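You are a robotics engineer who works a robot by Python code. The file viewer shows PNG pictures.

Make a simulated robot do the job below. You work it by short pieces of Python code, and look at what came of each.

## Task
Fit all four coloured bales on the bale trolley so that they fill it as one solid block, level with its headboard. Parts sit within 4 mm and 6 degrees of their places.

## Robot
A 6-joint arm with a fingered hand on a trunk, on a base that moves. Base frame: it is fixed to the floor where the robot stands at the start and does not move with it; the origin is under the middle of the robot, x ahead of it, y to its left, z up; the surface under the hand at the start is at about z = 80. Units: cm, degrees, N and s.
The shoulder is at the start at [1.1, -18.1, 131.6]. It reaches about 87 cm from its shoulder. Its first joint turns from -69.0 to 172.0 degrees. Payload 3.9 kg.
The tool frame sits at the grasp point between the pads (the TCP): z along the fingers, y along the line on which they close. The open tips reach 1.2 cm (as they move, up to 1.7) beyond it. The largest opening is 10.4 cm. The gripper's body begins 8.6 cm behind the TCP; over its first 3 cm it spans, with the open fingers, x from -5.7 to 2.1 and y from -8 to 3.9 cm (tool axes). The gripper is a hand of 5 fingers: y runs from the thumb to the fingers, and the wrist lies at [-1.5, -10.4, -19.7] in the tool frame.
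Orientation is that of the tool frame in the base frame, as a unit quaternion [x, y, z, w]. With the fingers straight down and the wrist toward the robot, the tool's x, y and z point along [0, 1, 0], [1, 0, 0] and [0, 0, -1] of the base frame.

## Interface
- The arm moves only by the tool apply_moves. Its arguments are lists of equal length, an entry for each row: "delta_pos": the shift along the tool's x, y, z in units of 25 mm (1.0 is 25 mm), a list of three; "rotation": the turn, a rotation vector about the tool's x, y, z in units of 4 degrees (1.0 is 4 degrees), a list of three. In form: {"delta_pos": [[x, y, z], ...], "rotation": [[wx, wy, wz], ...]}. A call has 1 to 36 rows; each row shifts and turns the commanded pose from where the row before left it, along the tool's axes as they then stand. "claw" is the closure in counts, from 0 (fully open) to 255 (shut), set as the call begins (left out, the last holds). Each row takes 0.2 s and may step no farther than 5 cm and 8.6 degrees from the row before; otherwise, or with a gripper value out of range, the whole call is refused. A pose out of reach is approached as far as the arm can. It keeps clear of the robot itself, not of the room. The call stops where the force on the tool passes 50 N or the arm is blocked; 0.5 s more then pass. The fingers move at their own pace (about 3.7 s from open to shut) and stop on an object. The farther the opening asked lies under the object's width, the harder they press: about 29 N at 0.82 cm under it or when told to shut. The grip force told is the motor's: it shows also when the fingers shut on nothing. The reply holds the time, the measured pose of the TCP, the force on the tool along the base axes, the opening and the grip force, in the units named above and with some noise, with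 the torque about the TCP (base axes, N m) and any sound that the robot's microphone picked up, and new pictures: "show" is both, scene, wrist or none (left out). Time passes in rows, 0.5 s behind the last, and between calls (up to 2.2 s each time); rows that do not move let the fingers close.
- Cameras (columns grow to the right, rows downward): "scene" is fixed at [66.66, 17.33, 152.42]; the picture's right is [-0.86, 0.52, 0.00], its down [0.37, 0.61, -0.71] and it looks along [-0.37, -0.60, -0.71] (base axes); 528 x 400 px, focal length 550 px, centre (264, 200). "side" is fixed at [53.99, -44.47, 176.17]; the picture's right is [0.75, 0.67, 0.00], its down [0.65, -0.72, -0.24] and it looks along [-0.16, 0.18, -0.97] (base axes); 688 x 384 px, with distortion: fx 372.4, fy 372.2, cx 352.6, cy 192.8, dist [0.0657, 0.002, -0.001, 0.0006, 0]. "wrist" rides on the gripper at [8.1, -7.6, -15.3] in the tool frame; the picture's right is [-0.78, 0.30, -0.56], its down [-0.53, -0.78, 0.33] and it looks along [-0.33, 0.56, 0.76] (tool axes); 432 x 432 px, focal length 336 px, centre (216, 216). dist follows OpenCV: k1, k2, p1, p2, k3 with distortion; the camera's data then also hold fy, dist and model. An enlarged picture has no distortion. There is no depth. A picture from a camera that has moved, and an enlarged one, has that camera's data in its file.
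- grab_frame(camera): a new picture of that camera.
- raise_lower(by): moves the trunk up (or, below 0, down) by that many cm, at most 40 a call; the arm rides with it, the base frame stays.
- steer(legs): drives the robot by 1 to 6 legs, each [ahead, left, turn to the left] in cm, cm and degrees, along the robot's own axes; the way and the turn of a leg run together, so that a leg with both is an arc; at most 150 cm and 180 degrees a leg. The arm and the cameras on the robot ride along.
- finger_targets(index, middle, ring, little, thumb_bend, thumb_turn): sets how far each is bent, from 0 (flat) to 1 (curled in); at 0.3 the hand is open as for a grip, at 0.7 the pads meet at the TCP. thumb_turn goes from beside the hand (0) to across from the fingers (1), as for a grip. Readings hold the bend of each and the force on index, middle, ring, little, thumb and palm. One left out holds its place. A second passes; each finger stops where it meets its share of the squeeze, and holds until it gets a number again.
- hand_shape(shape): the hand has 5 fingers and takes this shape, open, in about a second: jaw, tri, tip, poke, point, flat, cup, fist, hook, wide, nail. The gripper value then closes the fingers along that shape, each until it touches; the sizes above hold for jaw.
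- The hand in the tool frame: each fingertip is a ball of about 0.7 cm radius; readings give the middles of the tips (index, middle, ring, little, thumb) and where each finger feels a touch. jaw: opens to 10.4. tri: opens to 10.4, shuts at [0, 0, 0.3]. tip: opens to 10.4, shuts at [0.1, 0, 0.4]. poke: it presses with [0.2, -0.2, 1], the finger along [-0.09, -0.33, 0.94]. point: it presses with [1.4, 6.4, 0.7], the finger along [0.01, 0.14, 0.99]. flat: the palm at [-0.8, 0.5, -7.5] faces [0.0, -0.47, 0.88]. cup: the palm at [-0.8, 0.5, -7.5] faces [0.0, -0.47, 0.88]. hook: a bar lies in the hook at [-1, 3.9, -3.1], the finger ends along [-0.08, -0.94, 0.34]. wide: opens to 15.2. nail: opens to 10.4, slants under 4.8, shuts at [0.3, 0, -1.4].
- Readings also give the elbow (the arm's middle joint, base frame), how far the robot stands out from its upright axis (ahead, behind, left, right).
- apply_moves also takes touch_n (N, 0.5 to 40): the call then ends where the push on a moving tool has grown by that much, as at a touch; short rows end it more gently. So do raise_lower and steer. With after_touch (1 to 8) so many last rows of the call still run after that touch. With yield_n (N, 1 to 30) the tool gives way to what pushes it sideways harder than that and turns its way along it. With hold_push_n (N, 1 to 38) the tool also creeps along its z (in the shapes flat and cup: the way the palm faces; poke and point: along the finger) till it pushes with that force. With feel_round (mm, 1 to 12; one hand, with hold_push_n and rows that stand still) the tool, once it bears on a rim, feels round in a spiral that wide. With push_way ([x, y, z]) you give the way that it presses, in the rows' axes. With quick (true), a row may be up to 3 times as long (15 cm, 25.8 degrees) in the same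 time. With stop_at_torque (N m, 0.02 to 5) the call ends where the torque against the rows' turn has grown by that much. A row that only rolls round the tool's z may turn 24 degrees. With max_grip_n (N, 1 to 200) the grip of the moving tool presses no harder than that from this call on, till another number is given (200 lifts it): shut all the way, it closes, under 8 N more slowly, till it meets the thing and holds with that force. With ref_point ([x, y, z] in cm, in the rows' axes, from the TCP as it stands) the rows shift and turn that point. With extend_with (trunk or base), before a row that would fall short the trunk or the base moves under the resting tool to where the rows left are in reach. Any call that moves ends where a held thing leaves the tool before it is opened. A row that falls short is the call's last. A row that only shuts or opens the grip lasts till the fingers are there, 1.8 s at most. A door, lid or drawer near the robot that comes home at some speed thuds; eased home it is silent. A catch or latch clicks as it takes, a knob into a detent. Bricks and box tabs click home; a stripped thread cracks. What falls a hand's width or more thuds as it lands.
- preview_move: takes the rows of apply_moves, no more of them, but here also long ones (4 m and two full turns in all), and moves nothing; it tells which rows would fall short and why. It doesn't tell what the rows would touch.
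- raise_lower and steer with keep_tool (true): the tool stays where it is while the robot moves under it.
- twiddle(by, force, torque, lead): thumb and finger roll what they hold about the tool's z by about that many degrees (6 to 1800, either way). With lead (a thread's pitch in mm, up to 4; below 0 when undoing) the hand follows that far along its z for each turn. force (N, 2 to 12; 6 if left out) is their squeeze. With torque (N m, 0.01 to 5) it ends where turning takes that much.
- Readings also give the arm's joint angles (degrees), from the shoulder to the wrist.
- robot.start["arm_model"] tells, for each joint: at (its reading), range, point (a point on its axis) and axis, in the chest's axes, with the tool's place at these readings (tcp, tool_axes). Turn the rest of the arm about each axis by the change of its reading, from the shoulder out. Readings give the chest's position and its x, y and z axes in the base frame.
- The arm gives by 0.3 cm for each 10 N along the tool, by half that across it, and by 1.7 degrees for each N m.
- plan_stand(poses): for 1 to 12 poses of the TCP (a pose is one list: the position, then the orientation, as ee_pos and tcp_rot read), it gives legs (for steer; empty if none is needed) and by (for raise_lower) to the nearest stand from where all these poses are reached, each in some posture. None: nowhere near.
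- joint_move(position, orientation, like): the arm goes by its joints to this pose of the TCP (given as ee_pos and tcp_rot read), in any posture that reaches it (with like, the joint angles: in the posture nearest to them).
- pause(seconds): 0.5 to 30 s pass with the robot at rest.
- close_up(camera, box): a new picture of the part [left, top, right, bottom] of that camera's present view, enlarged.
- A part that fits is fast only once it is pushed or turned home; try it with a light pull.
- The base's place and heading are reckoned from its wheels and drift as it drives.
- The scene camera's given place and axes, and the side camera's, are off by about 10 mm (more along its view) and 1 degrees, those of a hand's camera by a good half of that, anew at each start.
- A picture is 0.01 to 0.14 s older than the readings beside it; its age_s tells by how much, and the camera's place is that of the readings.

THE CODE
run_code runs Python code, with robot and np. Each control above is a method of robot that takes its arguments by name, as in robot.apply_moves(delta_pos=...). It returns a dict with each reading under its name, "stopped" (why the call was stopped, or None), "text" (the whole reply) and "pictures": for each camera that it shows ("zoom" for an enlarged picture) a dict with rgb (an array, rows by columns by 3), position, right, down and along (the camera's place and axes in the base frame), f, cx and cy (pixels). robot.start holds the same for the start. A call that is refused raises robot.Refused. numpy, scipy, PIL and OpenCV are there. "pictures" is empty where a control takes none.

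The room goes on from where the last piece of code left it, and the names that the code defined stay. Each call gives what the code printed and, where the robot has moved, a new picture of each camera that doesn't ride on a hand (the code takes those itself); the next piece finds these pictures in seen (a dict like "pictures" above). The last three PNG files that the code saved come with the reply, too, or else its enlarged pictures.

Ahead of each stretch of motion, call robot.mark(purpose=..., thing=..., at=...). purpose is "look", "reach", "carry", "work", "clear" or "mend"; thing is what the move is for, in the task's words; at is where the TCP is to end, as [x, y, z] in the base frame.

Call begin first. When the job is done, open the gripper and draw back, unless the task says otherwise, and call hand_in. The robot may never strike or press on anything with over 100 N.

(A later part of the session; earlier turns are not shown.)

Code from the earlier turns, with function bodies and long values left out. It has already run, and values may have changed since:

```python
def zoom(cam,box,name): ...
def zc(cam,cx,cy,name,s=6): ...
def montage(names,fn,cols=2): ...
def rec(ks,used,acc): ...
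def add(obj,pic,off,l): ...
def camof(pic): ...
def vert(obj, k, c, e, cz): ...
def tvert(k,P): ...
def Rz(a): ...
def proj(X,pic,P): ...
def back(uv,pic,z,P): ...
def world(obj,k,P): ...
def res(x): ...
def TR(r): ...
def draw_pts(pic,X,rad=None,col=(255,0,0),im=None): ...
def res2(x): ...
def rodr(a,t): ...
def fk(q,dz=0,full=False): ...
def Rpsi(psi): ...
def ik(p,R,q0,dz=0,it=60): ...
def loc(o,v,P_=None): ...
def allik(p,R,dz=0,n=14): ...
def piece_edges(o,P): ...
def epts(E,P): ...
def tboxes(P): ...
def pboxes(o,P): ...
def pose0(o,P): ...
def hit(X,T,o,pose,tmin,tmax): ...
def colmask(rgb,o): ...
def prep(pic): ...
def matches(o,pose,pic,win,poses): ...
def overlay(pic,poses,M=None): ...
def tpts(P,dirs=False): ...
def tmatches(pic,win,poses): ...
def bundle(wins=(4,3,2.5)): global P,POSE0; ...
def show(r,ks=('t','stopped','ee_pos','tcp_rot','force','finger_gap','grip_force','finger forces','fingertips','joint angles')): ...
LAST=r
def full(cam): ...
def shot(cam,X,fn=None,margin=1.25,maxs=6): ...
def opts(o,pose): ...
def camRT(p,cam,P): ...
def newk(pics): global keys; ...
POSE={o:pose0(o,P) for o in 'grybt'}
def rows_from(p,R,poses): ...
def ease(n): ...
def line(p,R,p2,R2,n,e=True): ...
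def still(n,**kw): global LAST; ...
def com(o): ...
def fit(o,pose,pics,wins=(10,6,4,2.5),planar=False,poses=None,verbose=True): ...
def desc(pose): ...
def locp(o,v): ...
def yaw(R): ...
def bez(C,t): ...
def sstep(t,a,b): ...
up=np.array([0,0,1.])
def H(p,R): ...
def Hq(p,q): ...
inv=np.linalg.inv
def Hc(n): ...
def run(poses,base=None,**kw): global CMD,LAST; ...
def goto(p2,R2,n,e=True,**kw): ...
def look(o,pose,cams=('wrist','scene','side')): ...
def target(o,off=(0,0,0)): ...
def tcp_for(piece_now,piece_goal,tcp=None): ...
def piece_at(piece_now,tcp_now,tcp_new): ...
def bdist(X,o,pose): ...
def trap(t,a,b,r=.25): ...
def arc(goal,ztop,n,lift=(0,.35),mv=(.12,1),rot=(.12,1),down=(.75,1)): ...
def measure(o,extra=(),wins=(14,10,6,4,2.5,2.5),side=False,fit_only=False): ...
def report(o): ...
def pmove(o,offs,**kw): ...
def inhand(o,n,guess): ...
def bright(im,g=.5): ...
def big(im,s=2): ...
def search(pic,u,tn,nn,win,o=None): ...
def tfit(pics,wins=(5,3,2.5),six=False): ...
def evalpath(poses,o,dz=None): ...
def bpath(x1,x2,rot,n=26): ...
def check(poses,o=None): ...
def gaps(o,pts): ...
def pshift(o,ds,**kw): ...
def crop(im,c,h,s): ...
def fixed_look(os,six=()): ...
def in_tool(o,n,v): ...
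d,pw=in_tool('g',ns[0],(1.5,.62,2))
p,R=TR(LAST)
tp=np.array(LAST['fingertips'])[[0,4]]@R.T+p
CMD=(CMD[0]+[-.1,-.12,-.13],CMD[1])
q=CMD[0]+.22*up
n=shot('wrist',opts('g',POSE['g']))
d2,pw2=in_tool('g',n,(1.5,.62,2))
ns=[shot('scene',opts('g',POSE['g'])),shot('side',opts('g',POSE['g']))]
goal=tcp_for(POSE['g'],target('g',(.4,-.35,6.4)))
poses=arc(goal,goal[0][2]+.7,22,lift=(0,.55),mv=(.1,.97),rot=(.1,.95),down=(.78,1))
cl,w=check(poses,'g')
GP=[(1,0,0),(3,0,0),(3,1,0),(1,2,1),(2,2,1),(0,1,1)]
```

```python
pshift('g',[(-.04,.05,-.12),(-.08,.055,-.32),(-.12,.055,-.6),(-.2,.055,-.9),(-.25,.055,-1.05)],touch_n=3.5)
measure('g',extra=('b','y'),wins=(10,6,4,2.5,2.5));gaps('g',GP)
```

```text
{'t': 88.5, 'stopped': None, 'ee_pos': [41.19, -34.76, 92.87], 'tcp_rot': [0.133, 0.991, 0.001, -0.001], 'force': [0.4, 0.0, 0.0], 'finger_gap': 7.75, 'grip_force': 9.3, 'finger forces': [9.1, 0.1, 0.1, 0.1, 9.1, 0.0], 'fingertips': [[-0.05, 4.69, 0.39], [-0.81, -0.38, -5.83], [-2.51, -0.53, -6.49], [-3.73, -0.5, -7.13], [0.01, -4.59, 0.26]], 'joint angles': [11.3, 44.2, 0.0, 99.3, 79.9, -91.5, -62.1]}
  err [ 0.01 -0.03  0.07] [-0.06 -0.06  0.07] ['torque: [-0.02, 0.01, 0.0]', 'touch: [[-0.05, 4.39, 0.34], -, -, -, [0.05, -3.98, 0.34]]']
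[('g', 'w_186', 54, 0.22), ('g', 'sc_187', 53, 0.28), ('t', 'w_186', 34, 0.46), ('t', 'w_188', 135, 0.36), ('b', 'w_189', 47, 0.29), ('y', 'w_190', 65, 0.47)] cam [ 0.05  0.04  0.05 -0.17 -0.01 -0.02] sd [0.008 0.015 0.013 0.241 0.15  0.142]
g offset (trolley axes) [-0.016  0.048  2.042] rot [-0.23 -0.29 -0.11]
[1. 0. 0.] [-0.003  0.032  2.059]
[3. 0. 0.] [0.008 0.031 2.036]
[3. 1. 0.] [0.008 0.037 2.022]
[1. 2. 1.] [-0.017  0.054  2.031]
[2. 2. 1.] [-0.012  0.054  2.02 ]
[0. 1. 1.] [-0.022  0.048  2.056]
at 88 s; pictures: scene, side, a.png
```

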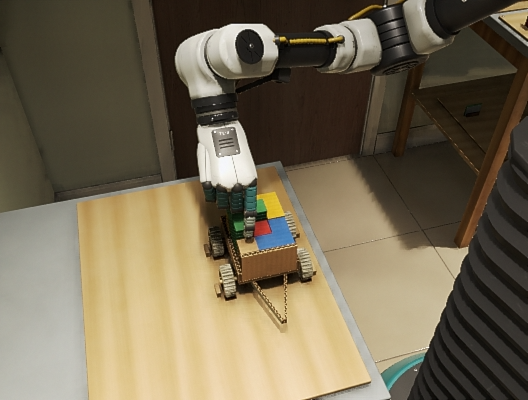

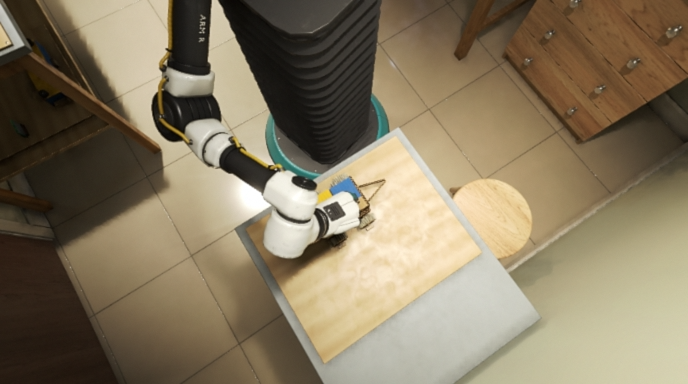

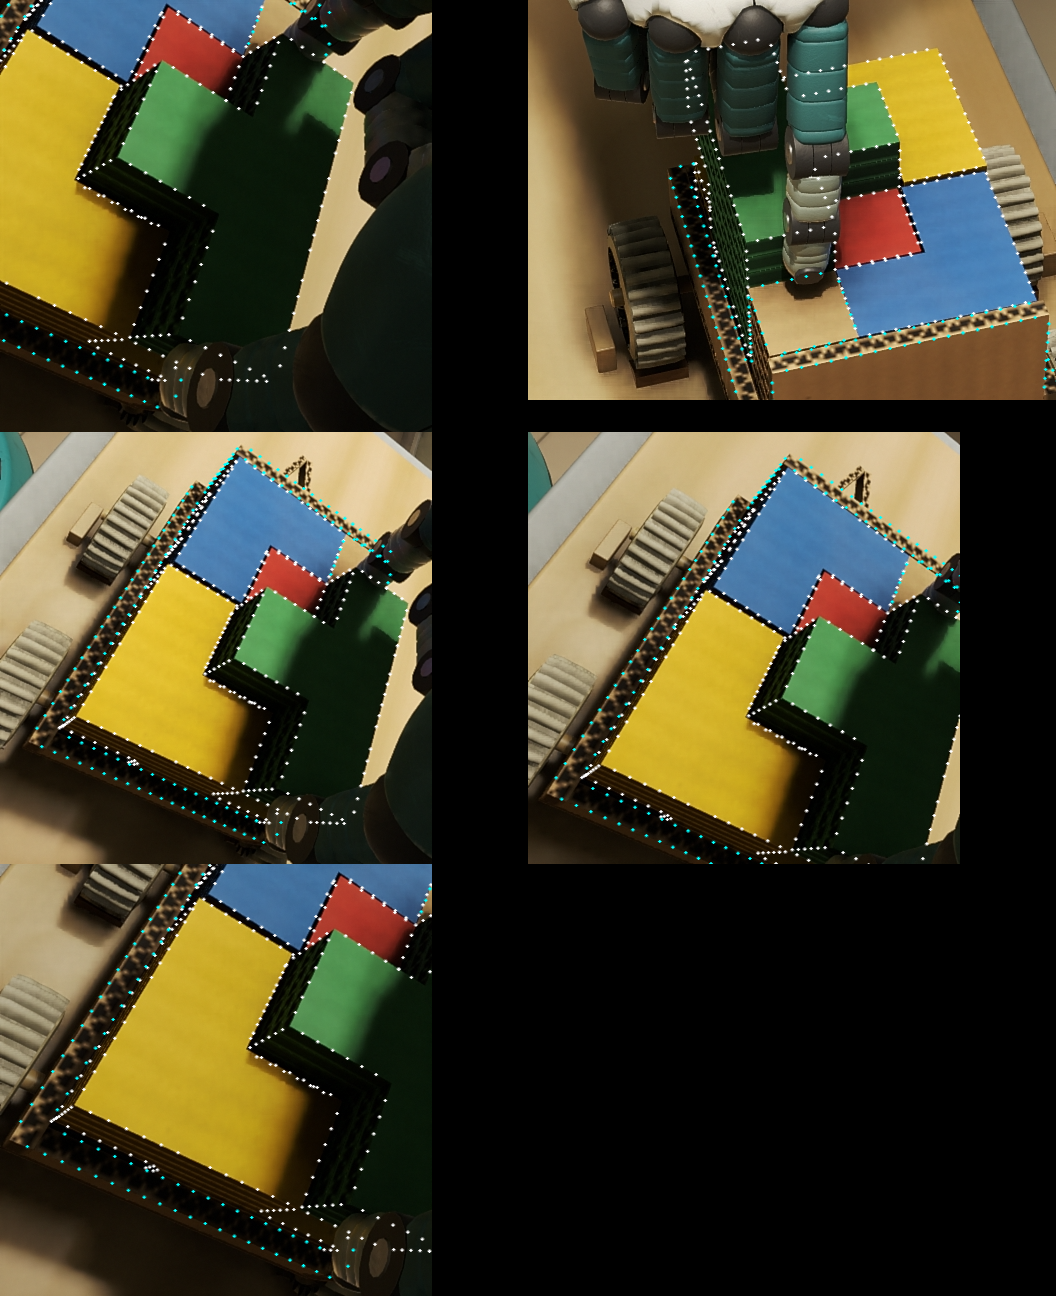

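```python
pshift('g',[(0,-.02,-.15),(0,-.04,-.35),(0,-.05,-.52),(0,-.06,-.65)],touch_n=3.5)
measure('g',extra=('b','y'),wins=(10,6,4,2.5,2.5));gaps('g',GP)
```

```text
{'t': 89.6, 'stopped': None, 'ee_pos': [41.05, -34.73, 92.18], 'tcp_rot': [0.133, 0.991, 0.001, -0.001], 'force': [-0.1, -0.5, 0.0], 'finger_gap': 7.75, 'grip_force': 9.2, 'finger forces': [9.1, 0.0, 0.1, 0.1, 9.0, 0.0], 'fingertips': [[-0.05, 4.69, 0.39], [-0.81, -0.38, -5.83], [-2.51, -0.53, -6.49], [-3.73, -0.5, -7.13], [0.01, -4.59, 0.26]], 'joint angles': [11.0, 43.9, 0.0, 98.7, 79.5, -91.2, -63.0]}
  err [-0.11  0.06  0.03] [-0.06 -0.06  0.07] ['torque: [-0.01, -0.02, 0.01]', 'touch: [[-0.09, 4.29, 0.35], -, -, -, [-0.03, -4.04, 0.32]]']
[('g', 'w_193', 54, 0.12), ('g', 'sc_194', 47, 0.33), ('t', 'w_193', 35, 0.51), ('t', 'w_195', 138, 0.36), ('b', 'w_196', 47, 0.25), ('y', 'w_197', 65, 0.46)] cam [ 0.06 -0.12  0.02 -0.18 -0.06  0.  ] sd [0.008 0.016 0.012 0.258 0.168 0.157]
g offset (trolley axes) [-0.056 -0.092  1.452] rot [-0.18 -0.36 -0.06]
[1. 0. 0.] [-0.038 -0.104  1.469]
[3. 0. 0.] [-0.032 -0.104  1.452]
[3. 1. 0.] [-0.032 -0.101  1.434]
[1. 2. 1.] [-0.055 -0.089  1.434]
[2. 2. 1.] [-0.052 -0.089  1.426]
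[0. 1. 1.] [-0.058 -0.092  1.461]
at 90 s; pictures: scene, side, a.png
```

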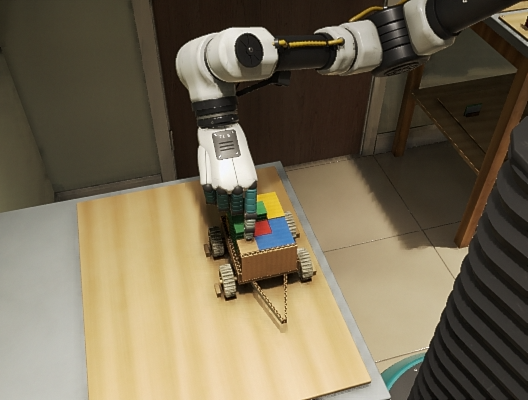

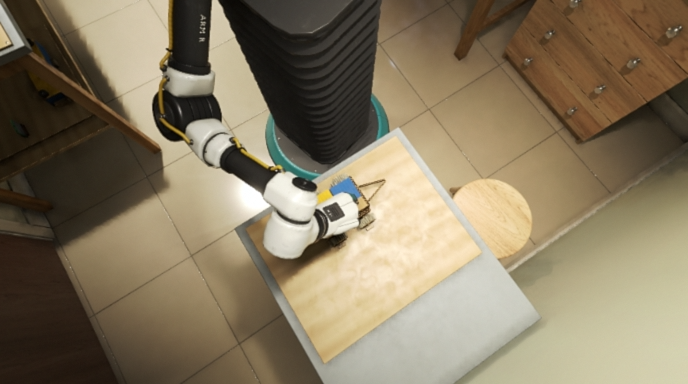

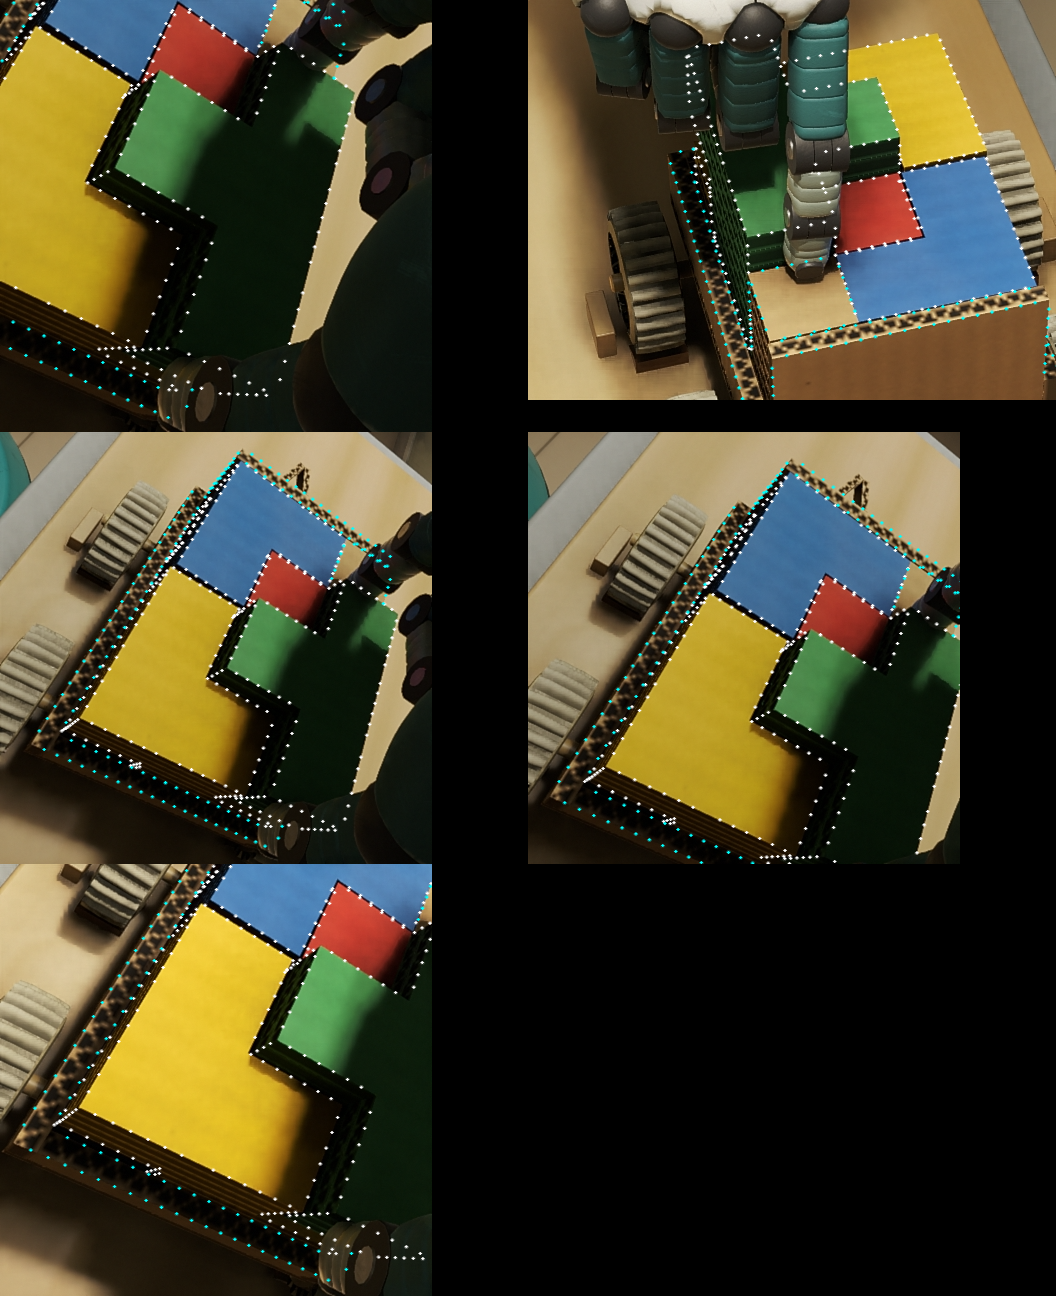

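```python
p,R=CMD;pend=p+[4,-5,14]
robot.mark(purpose='clear',thing='green bale',at=pend.round(1).tolist())
run([(p+h*up,R) for h in(0,0,.03,.15,.6,1.4,2.2)],claw=0)
POSE['g']=target('g',(0,-.05,0))
measure('g',extra=('b','y'),wins=(10,6,4,2.5,2.5));gaps('g',GP)
```

```text
{'t': 93.0, 'stopped': None, 'ee_pos': [40.94, -34.79, 94.35], 'tcp_rot': [0.133, 0.991, 0.001, -0.001], 'force': [-1.0, -0.4, 0.4], 'finger_gap': 8.98, 'grip_force': 0.0, 'finger forces': [0.1, 0.0, 0.0, 0.0, 0.0, 0.0], 'fingertips': [[0.06, 5.79, 0.29], [-0.92, -0.46, -4.68], [-2.48, -0.68, -5.65], [-3.76, -0.83, -6.18], [-0.02, -5.89, 0.12]], 'joint angles': [11.6, 46.2, 0.0, 100.9, 81.9, -91.7, -60.3]}
  err [-0.22 -0.   -0.  ] [-0.06 -0.06  0.07] ['torque: [-0.02, 0.0, -0.02]']
[('g', 'w_200', 72, 0.25), ('g', 'sc_201', 34, 0.3), ('t', 'w_200', 43, 0.38), ('t', 'w_202', 147, 0.35), ('b', 'w_203', 47, 0.18), ('y', 'w_204', 58, 0.52)] cam [-0.02  0.04 -0.05 -0.16 -0.21  0.01] sd [0.013 0.011 0.014 0.247 0.279 0.124]
g offset (trolley axes) [ 0.004 -0.127  0.038] rot [-0.1   0.15 -0.94]
[1. 0. 0.] [-0.035 -0.163  0.036]
[3. 0. 0.] [ 0.057 -0.164  0.026]
[3. 1. 0.] [ 0.057 -0.117  0.033]
[1. 2. 1.] [-0.027 -0.066  0.05 ]
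[2. 2. 1.] [ 0.019 -0.066  0.045]
[0. 1. 1.] [-0.074 -0.111  0.048]
at 93 s; pictures: scene, side, a.png
```

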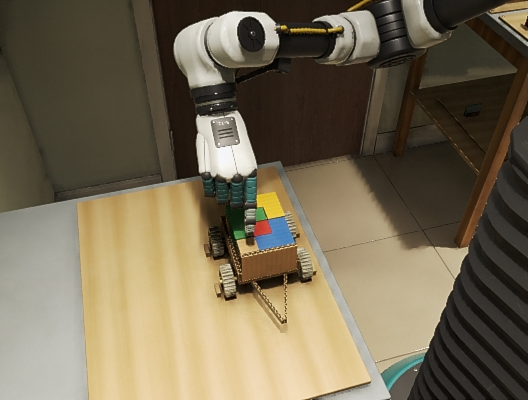

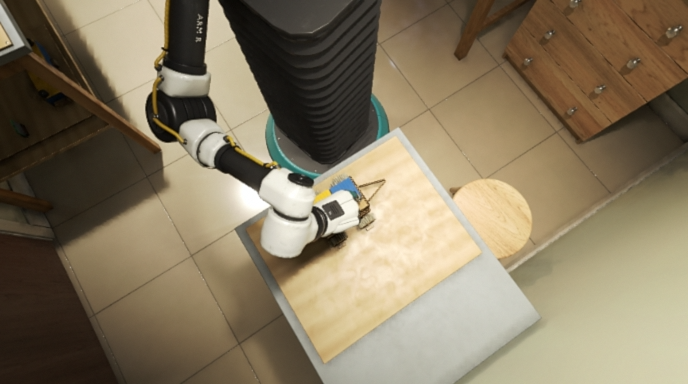

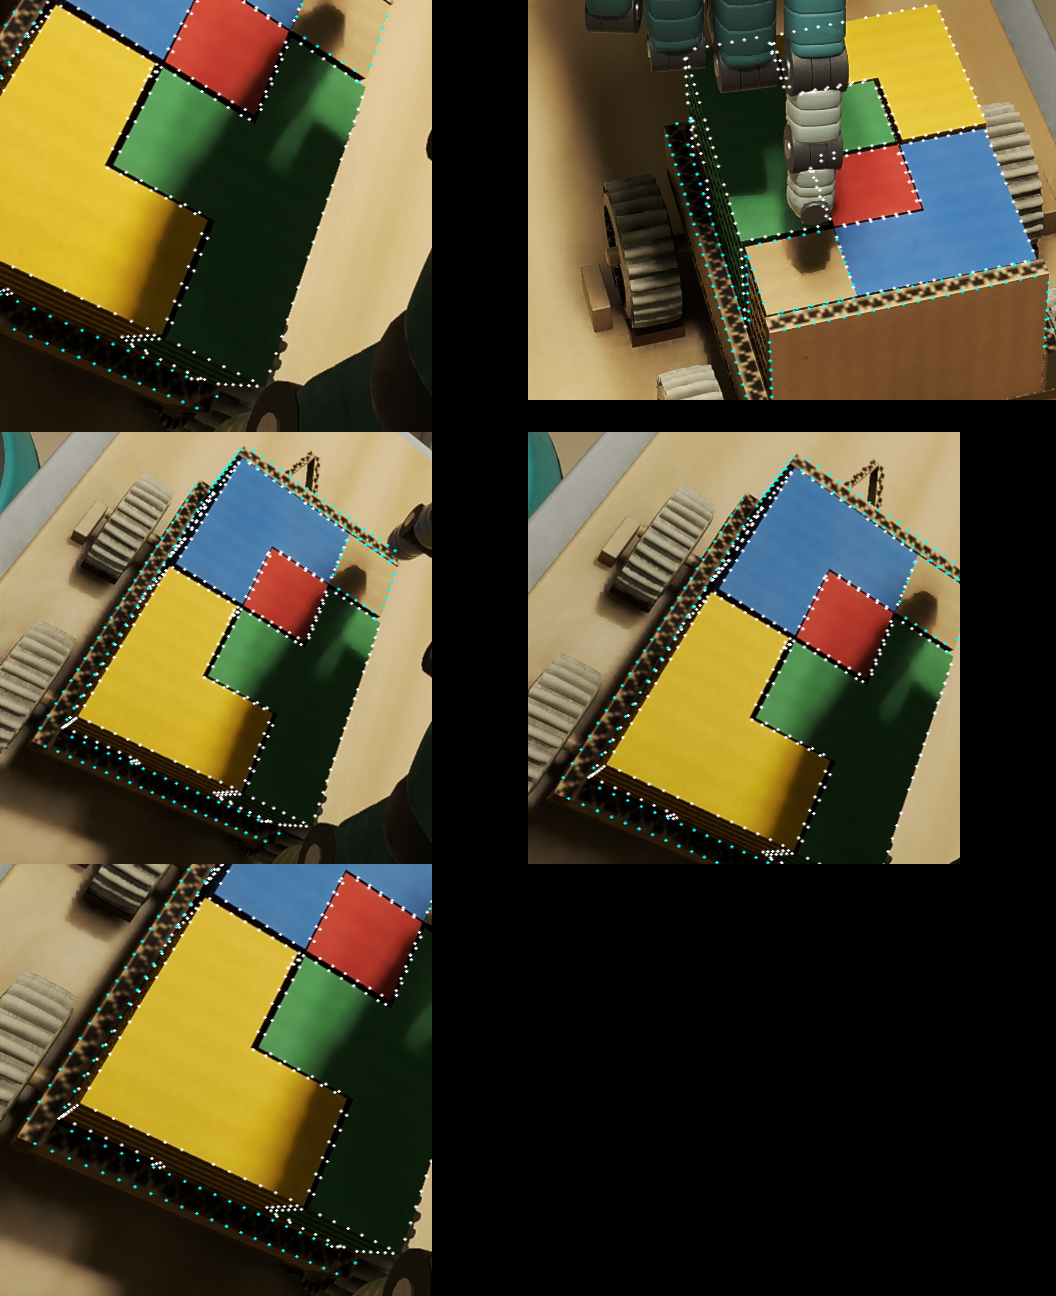

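```python
pend=CMD[0]+[10,-7,11]
poses=line(*CMD,pend,Rpsi(55),9);cl,w=check(poses)
if w>3:
    robot.mark(purpose='clear',thing='green bale',at=pend.round(1).tolist())
    run(poses)
    a,b,c=fixed_look('rbyg','rbyg')
    zc('scene',255,240,'sc_end',3.6)
    montage([a,'sc_end'],'a.png')
```

```text
clear [3.8, 4.9, 6.6, 8.8, 11.1, 13.2, 15.0, 16.4, 17.3] joint margin 15 joint step 4 end [  39.   42.    0.   80.   71. -100.  -51.] max step 2.4 2.9
every row is in reach
{'t': 98.4, 'stopped': None, 'ee_pos': [51.05, -41.77, 105.41], 'tcp_rot': [0.3, 0.954, 0.003, 0.0], 'force': [0.4, 0.2, -0.4], 'finger_gap': 8.98, 'grip_force': 0.0, 'finger forces': [0.0, 0.0, 0.0, 0.1, 0.0, 0.0], 'fingertips': [[0.06, 5.79, 0.29], [-0.92, -0.46, -4.68], [-2.48, -0.68, -5.65], [-3.76, -0.83, -6.18], [-0.02, -5.89, 0.12]], 'joint angles': [38.1, 42.8, 0.0, 82.0, 71.7, -99.9, -49.3]}
  err [-0.11  0.02  0.06] [ 0.33 -0.1   0.09] ['torque: [-0.02, 0.0, -0.01]']
trolley 392 0.23 (array([ 39.17, -32.58,  81.13]), array([-15.05,   0.  ,   0.  ])) was (array([ 39.17, -32.58,  81.13]), array([-15.04,   0.  ,   0.  ]))
r [('sd_205', 26, 0.29), ('sc_205', 26, 0.14)] sd [0.058 0.046 0.026 0.664 0.913 0.524]
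r offset (trolley axes) [-0.008 -0.127 -0.021] rot [-2.26  0.26 -0.13]
b [('sd_205', 46, 0.15), ('sc_205', 47, 0.14)] sd [0.018 0.018 0.016 0.28  0.35  0.194]
b offset (trolley axes) [0.025 0.045 0.045] rot [ 0.03  0.3  -0.87]
y [('sd_205', 55, 0.13), ('sc_205', 45, 0.1)] sd [0.016 0.013 0.014 0.239 0.367 0.171]
y offset (trolley axes) [-0.12  -0.089  0.031] rot [-0.22  0.41 -0.07]
g [('sd_205', 74, 0.13), ('sc_205', 60, 0.14)] sd [0.01  0.009 0.012 0.16  0.215 0.094]
g offset (trolley axes) [ 0.002 -0.112  0.038] rot [ 0.03  0.26 -0.94]
at 99 s; pictures: scene, side, b.png, a.png
```

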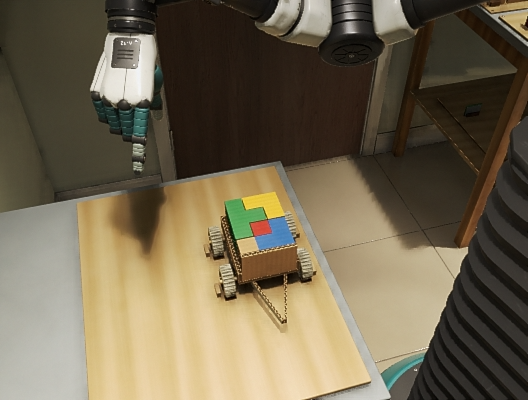

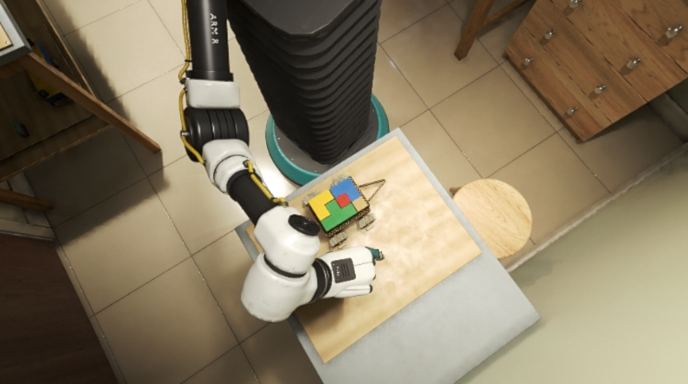

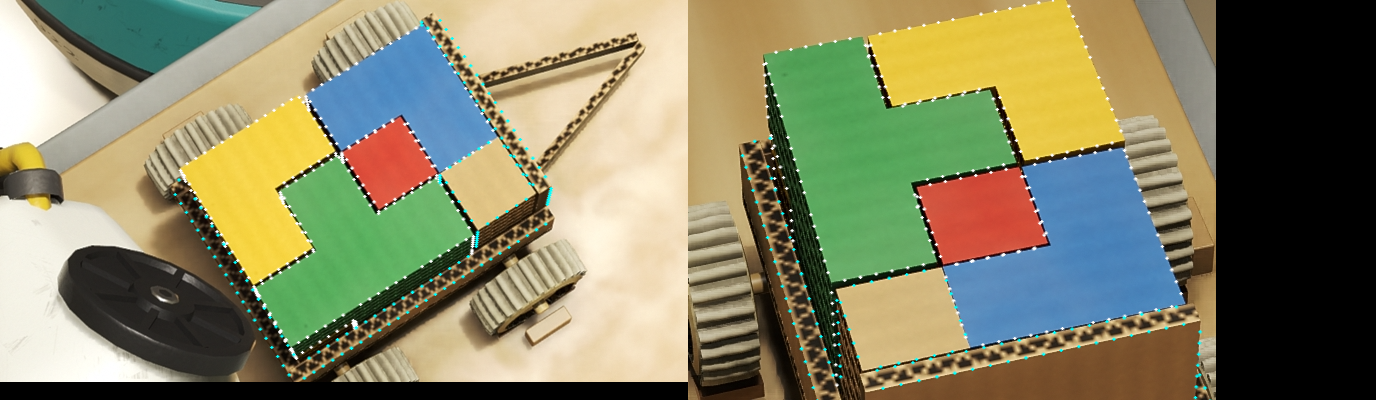

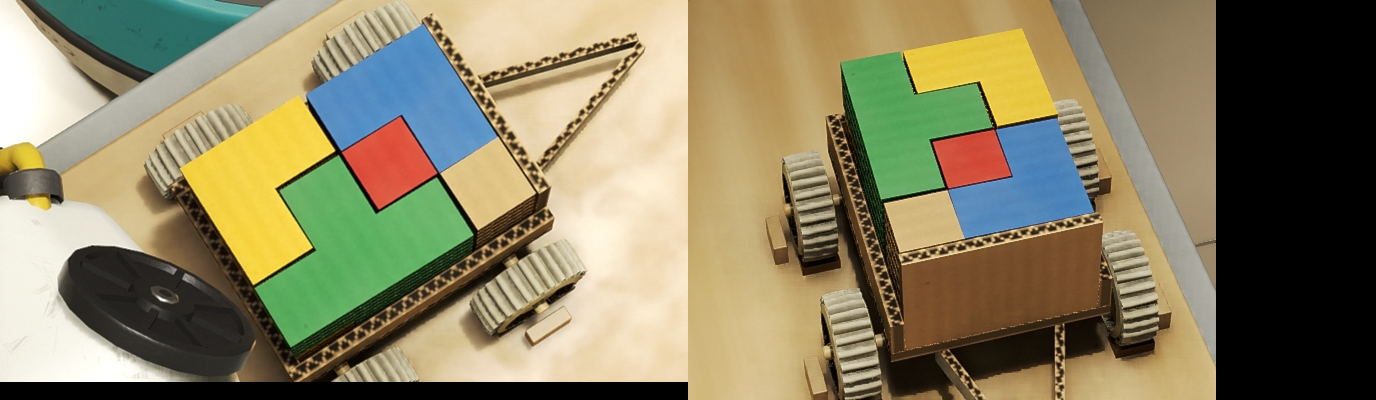

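Request:
hand_in()

```text
Handed in.
```

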